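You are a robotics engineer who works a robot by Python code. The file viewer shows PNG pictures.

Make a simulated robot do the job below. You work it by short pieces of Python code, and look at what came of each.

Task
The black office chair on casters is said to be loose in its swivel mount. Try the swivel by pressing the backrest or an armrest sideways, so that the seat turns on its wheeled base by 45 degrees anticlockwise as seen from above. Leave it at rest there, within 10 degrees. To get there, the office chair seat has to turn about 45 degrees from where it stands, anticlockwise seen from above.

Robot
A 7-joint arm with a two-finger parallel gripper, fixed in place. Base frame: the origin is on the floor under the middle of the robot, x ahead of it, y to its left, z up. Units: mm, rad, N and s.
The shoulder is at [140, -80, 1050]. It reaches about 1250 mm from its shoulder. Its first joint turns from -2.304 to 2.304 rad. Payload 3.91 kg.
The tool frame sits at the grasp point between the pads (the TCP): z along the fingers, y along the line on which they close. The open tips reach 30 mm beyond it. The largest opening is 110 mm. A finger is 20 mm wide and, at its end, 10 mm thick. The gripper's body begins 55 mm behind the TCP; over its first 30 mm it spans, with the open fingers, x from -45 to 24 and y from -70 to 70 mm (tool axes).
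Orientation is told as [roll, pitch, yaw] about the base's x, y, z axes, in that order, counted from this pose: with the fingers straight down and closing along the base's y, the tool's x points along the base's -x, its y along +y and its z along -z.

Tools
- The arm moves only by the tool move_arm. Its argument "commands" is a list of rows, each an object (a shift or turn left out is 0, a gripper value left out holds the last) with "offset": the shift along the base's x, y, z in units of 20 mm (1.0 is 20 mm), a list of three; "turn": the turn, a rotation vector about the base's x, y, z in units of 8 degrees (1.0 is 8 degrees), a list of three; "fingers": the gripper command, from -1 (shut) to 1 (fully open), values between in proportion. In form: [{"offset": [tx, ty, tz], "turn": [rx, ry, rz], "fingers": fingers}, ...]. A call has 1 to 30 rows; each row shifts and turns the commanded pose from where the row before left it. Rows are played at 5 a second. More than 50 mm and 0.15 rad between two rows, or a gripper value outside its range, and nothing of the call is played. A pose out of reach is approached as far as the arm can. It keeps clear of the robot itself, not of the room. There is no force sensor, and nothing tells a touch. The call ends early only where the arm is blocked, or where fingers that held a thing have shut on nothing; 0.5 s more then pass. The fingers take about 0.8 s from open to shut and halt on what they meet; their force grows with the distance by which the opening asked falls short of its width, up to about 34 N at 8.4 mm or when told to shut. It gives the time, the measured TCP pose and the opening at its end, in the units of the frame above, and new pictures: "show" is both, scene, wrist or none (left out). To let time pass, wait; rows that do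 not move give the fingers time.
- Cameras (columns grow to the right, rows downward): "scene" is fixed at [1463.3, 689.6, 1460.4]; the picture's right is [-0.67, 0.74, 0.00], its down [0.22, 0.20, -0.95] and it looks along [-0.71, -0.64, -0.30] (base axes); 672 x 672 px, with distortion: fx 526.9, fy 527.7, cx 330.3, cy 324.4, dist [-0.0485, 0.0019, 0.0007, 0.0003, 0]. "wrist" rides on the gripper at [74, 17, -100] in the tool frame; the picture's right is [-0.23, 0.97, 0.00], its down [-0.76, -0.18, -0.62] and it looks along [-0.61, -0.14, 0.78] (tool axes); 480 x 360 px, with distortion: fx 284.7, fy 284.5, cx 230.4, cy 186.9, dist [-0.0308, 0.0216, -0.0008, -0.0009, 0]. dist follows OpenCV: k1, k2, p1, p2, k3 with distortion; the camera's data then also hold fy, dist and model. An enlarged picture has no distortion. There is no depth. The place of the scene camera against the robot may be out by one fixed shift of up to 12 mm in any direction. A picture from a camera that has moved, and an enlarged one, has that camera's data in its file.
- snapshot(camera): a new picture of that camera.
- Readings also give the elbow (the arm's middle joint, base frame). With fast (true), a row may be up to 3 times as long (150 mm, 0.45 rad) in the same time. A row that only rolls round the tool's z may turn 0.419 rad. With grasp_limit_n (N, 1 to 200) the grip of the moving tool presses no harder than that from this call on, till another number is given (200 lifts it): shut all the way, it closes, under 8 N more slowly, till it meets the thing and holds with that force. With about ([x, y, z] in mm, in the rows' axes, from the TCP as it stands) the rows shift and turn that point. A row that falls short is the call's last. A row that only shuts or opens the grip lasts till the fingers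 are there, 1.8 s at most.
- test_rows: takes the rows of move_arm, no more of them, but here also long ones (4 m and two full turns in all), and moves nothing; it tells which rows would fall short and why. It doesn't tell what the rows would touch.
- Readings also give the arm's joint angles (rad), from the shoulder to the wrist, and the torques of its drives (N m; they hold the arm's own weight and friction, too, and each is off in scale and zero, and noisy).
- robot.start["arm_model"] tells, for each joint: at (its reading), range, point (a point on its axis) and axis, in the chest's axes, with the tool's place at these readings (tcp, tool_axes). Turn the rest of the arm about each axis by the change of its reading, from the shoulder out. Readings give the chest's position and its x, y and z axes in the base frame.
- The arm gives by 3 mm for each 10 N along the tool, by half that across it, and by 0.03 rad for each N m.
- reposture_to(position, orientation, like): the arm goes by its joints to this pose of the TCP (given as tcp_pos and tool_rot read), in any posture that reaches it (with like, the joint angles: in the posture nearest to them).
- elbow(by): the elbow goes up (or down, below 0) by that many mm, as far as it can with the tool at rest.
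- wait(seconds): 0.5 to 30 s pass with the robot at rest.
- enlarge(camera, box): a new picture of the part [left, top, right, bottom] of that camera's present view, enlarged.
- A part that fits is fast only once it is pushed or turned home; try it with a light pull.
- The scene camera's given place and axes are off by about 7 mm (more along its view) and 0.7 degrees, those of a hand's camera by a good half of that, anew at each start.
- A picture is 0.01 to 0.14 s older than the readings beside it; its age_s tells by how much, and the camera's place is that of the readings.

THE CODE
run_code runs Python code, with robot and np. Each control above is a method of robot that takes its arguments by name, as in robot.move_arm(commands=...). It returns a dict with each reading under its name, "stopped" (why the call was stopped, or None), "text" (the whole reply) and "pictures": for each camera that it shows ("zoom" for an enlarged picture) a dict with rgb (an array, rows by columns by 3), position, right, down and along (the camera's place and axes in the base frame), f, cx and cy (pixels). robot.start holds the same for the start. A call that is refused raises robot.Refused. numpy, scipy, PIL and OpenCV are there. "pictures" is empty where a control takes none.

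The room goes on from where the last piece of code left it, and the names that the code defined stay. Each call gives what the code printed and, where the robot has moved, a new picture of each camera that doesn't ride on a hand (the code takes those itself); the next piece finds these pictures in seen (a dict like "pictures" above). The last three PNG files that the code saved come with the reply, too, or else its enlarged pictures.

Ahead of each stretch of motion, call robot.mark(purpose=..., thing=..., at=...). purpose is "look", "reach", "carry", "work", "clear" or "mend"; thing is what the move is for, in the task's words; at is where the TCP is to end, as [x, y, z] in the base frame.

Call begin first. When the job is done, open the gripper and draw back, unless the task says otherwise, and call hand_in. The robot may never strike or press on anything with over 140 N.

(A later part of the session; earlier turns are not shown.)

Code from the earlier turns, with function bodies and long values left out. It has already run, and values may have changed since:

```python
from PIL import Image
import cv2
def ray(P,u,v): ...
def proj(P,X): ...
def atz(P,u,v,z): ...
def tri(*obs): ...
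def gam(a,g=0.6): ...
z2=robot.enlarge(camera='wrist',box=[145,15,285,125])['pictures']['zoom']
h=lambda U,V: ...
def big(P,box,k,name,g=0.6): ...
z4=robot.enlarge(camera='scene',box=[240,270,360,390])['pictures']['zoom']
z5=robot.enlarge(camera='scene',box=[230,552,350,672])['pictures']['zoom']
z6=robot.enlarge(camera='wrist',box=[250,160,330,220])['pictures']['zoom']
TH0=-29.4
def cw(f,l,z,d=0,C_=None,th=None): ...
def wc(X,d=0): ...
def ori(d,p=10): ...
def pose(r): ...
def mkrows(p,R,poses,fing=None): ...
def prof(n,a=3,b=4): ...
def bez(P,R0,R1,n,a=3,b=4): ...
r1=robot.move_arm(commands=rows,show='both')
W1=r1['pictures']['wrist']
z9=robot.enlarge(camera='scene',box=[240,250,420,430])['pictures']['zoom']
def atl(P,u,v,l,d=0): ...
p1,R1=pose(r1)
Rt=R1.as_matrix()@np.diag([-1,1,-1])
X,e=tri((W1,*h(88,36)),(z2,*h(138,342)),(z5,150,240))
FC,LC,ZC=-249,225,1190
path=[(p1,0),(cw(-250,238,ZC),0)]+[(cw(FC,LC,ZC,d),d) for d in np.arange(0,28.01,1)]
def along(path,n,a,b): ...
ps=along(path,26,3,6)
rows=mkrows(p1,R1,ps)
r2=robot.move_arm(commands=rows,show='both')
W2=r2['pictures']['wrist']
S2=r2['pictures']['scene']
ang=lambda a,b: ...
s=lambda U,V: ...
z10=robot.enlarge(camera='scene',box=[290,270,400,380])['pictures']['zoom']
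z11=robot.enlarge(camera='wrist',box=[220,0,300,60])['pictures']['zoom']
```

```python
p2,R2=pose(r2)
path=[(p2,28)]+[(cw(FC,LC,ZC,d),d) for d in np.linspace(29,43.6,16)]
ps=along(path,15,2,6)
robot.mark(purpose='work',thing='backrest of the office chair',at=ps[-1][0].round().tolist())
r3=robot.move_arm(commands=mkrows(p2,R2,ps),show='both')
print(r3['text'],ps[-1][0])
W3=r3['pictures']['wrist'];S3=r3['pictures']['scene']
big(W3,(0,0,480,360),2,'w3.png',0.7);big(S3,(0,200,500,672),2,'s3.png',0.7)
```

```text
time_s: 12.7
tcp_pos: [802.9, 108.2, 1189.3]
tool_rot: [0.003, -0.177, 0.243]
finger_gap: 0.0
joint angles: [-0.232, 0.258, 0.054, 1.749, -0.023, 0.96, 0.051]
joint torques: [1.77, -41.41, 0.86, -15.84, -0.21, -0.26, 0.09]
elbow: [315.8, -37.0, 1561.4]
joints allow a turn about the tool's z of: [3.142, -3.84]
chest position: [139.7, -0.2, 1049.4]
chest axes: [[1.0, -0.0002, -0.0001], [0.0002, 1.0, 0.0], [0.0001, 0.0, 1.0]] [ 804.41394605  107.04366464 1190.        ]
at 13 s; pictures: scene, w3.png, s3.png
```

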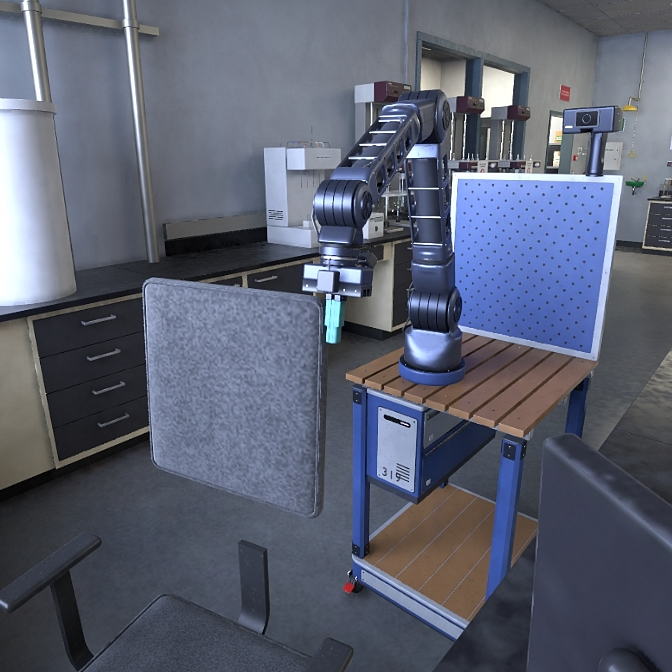

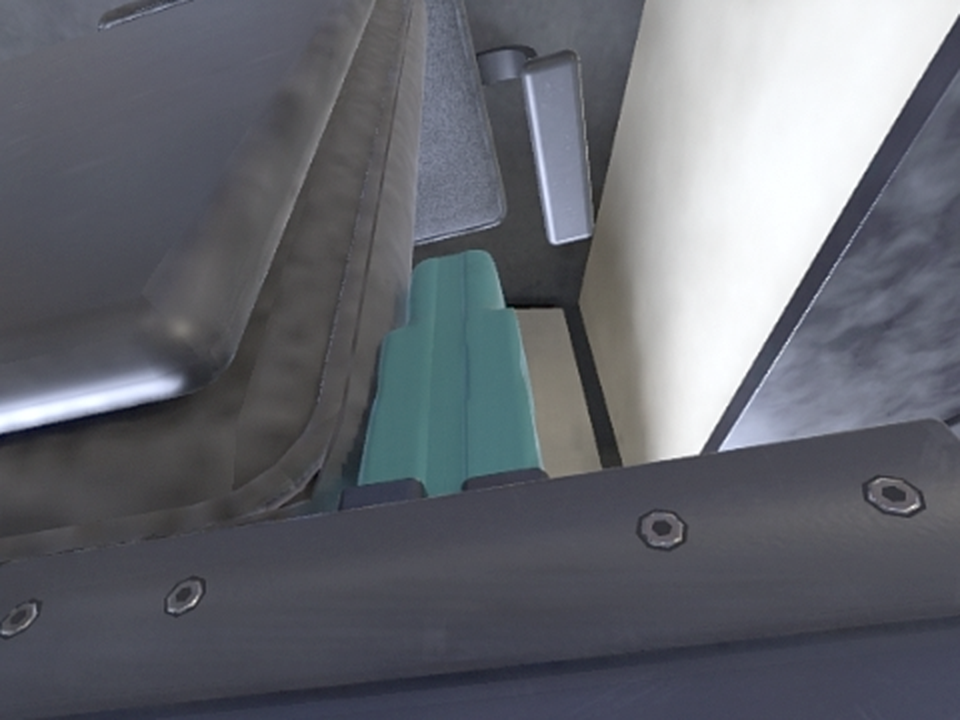

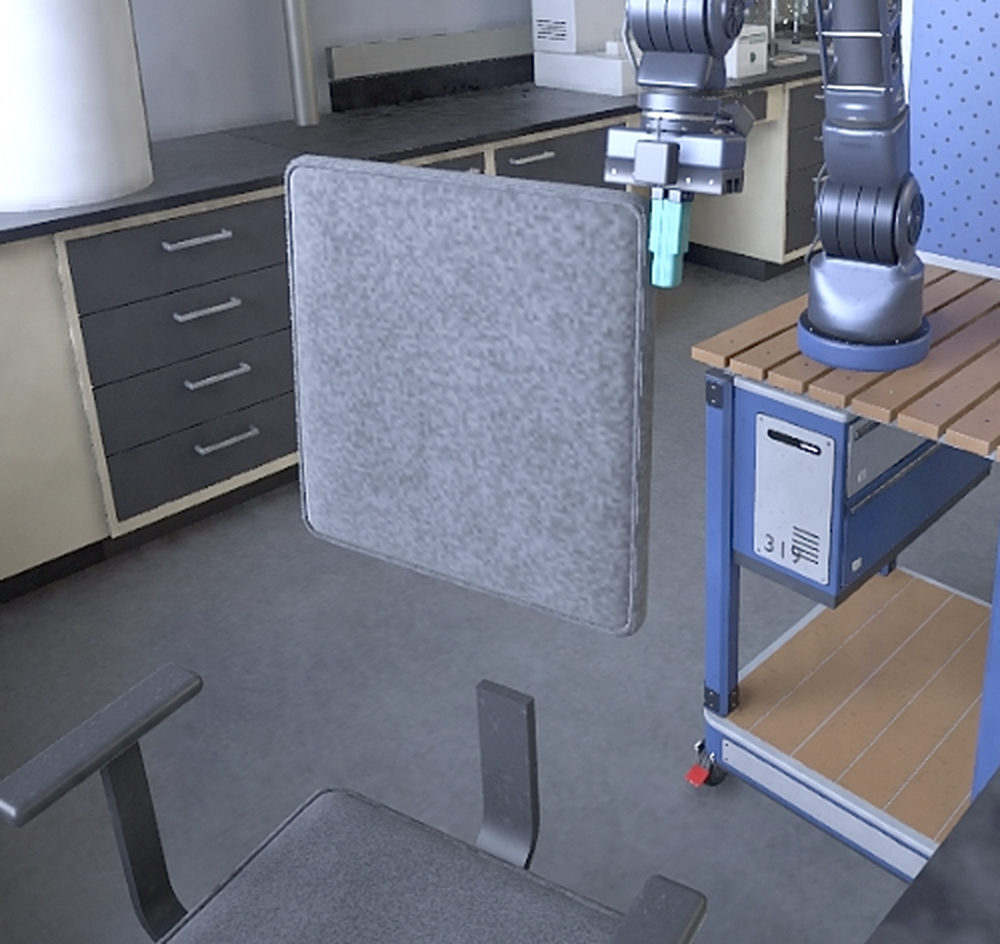

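```python
print('seat side',ang(atz(S3,*s(318,795),425),atz(S3,*s(160,940),425))-TH0)
print('seat rear',ang(atz(S3,*s(350,790),425),atz(S3,*s(620,912),425))-90-TH0)
print('top',ang(atz(S3,*s(300,165),1218),atz(S3,*s(628,204),1218))-90-TH0, 'start', ang(atz(z4,108,88,1218),atz(z4,410,430,1218))-90-TH0)
print('left armrest now',ang(atz(W3,*h(581,62),640),atz(W3,*h(593,230),640)),'start',ang(atz(W1,*h(554,86),640),atz(W1,*h(568,248),640)))
p3,R3=pose(r3)
end=cw(-400,270,1420,45)
ps=bez([p3,cw(-249,275,1195,43.6),cw(-280,290,1290,45),end],R3,ori(38,0),12,3,3)
print(end,[wc(q,45) for q,_ in ps])
fing=[-1 if q[2]<1275 else 1 for q,_ in ps];print(fing)
rows=mkrows(p3,R3,ps,fing)
```

```text
seat side 42.83218656937757
seat rear 45.17969328526683
top 46.9649328531059 start -0.2365098654162452
left armrest now 14.083106190466793 start -30.491491637790094
[ 643.12662171  102.48596479 1420.        ] [array([-244.6,  240.6, 1191.2]), array([-247.2,  254.3, 1200.1]), array([-255.6,  266.9, 1219.6]), array([-270.6,  275.3, 1248.1]), array([-287.7,  278.9, 1276.4]), array([-306.1,  279.9, 1304.1]), array([-325.6,  279.3, 1331. ]), array([-345.9,  277.6, 1357.3]), array([-367.1,  275. , 1382.9]), array([-383.4,  272.7, 1401.6]), array([-394.4,  270.9, 1413.9]), array([-400.,  270., 1420.])]
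[-1, -1, -1, -1, 1, 1, 1, 1, 1, 1, 1, 1]
at 13 s; pictures: none, as the robot has not moved
```

```python
robot.mark(purpose='clear',thing='backrest of the office chair',at=end.round().tolist())
r4=robot.move_arm(commands=rows,show='both')
print(r4['text'])
W4=r4['pictures']['wrist'];S4=r4['pictures']['scene']
im=cv2.resize(gam(W4['rgb'],0.6),(960,720),interpolation=cv2.INTER_CUBIC)
for u,v in proj(W4,[[830,98,30],[867,-255,30],[1150,243,30]]):
    print(u,v);cv2.circle(im,(int(2*u),int(2*v)),22,(255,0,0),1)
Image.fromarray(im).save('w4.png')
import time;time.sleep(2)
S5=robot.snapshot(camera='scene')['pictures']['scene']
big(S5,(0,200,500,672),2,'s5.png',0.7)
g=lambda P:cv2.cvtColor(P['rgb'],cv2.COLOR_RGB2GRAY)
for P in (S4,S5):
    m=cv2.matchTemplate(g(P)[260:330,125:195],g(S3)[270:320,135:185],cv2.TM_CCOEFF_NORMED);print('shift px',np.array(cv2.minMaxLoc(m)[3])-10)
```

```text
time_s: 15.6
tcp_pos: [642.4, 100.4, 1421.2]
tool_rot: [0.0, 0.001, 0.16]
finger_gap: 110.0
joint angles: [-0.272, -0.017, 0.07, 1.607, 0.003, 1.552, 0.183]
joint torques: [0.13, -23.32, 1.06, -15.67, 0.1, 0.0, 0.09]
elbow: [174.3, -71.0, 1592.1]
joints allow a turn about the tool's z of: [2.793, -3.142]
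chest position: [139.6, -0.2, 1049.4]
chest axes: [[1.0, -0.0002, 0.0], [0.0002, 1.0, 0.0], [0.0, 0.0, 1.0]]
231.60225480439274 33.48081297764725
159.19634055598237 47.70187774043919
262.589069105308 97.53379855319197
shift px [0 0]
shift px [0 0]
at 16 s; pictures: scene, w4.png, s5.png
```

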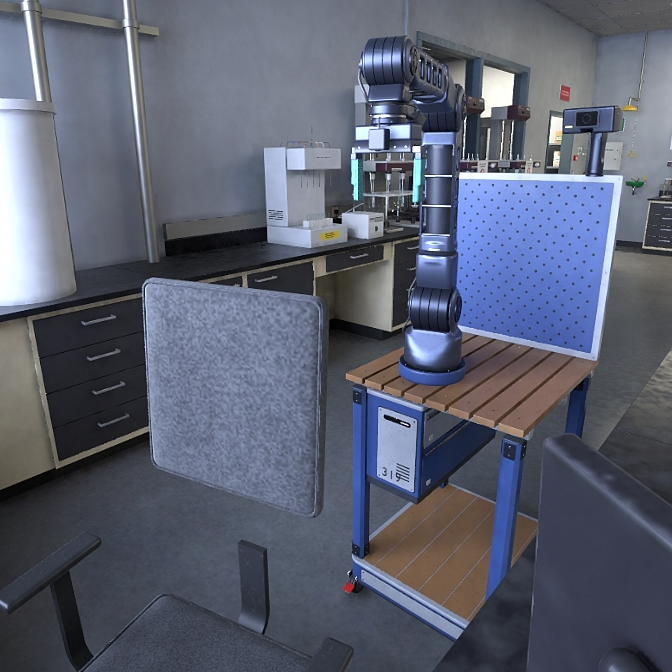

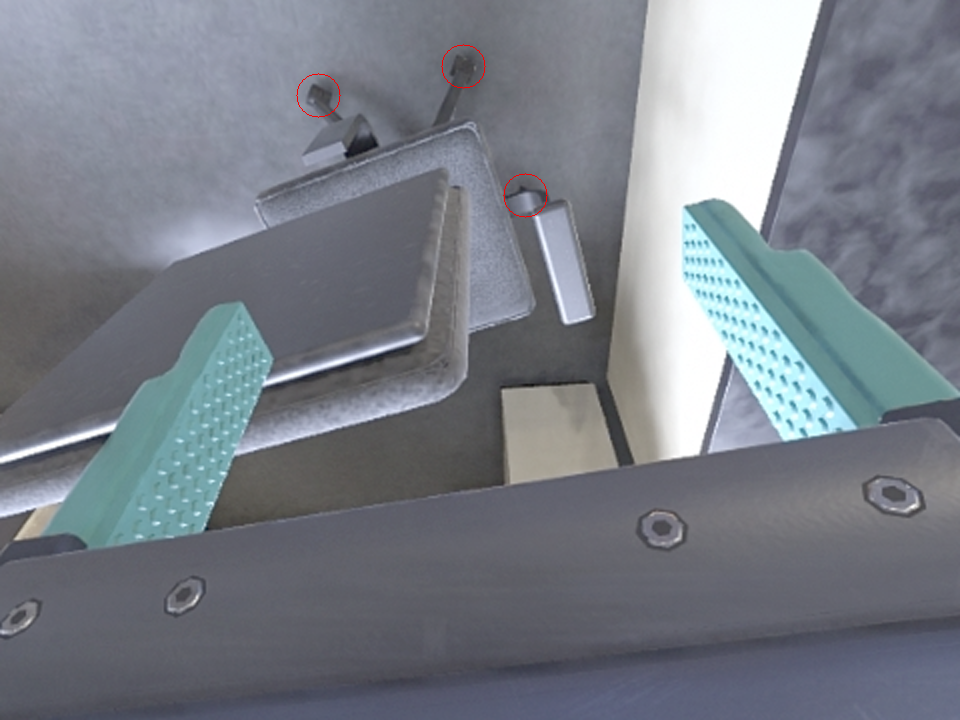

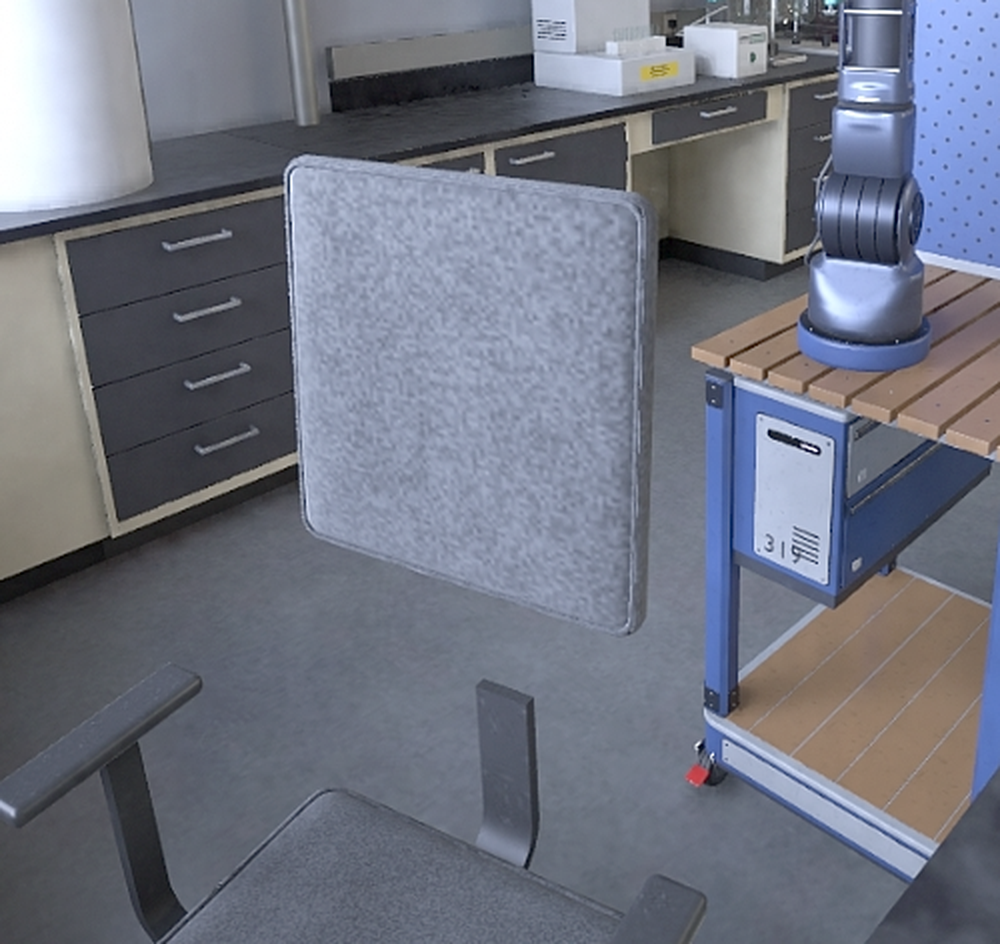

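Request:
hand_in()

```text
Handed in.
```

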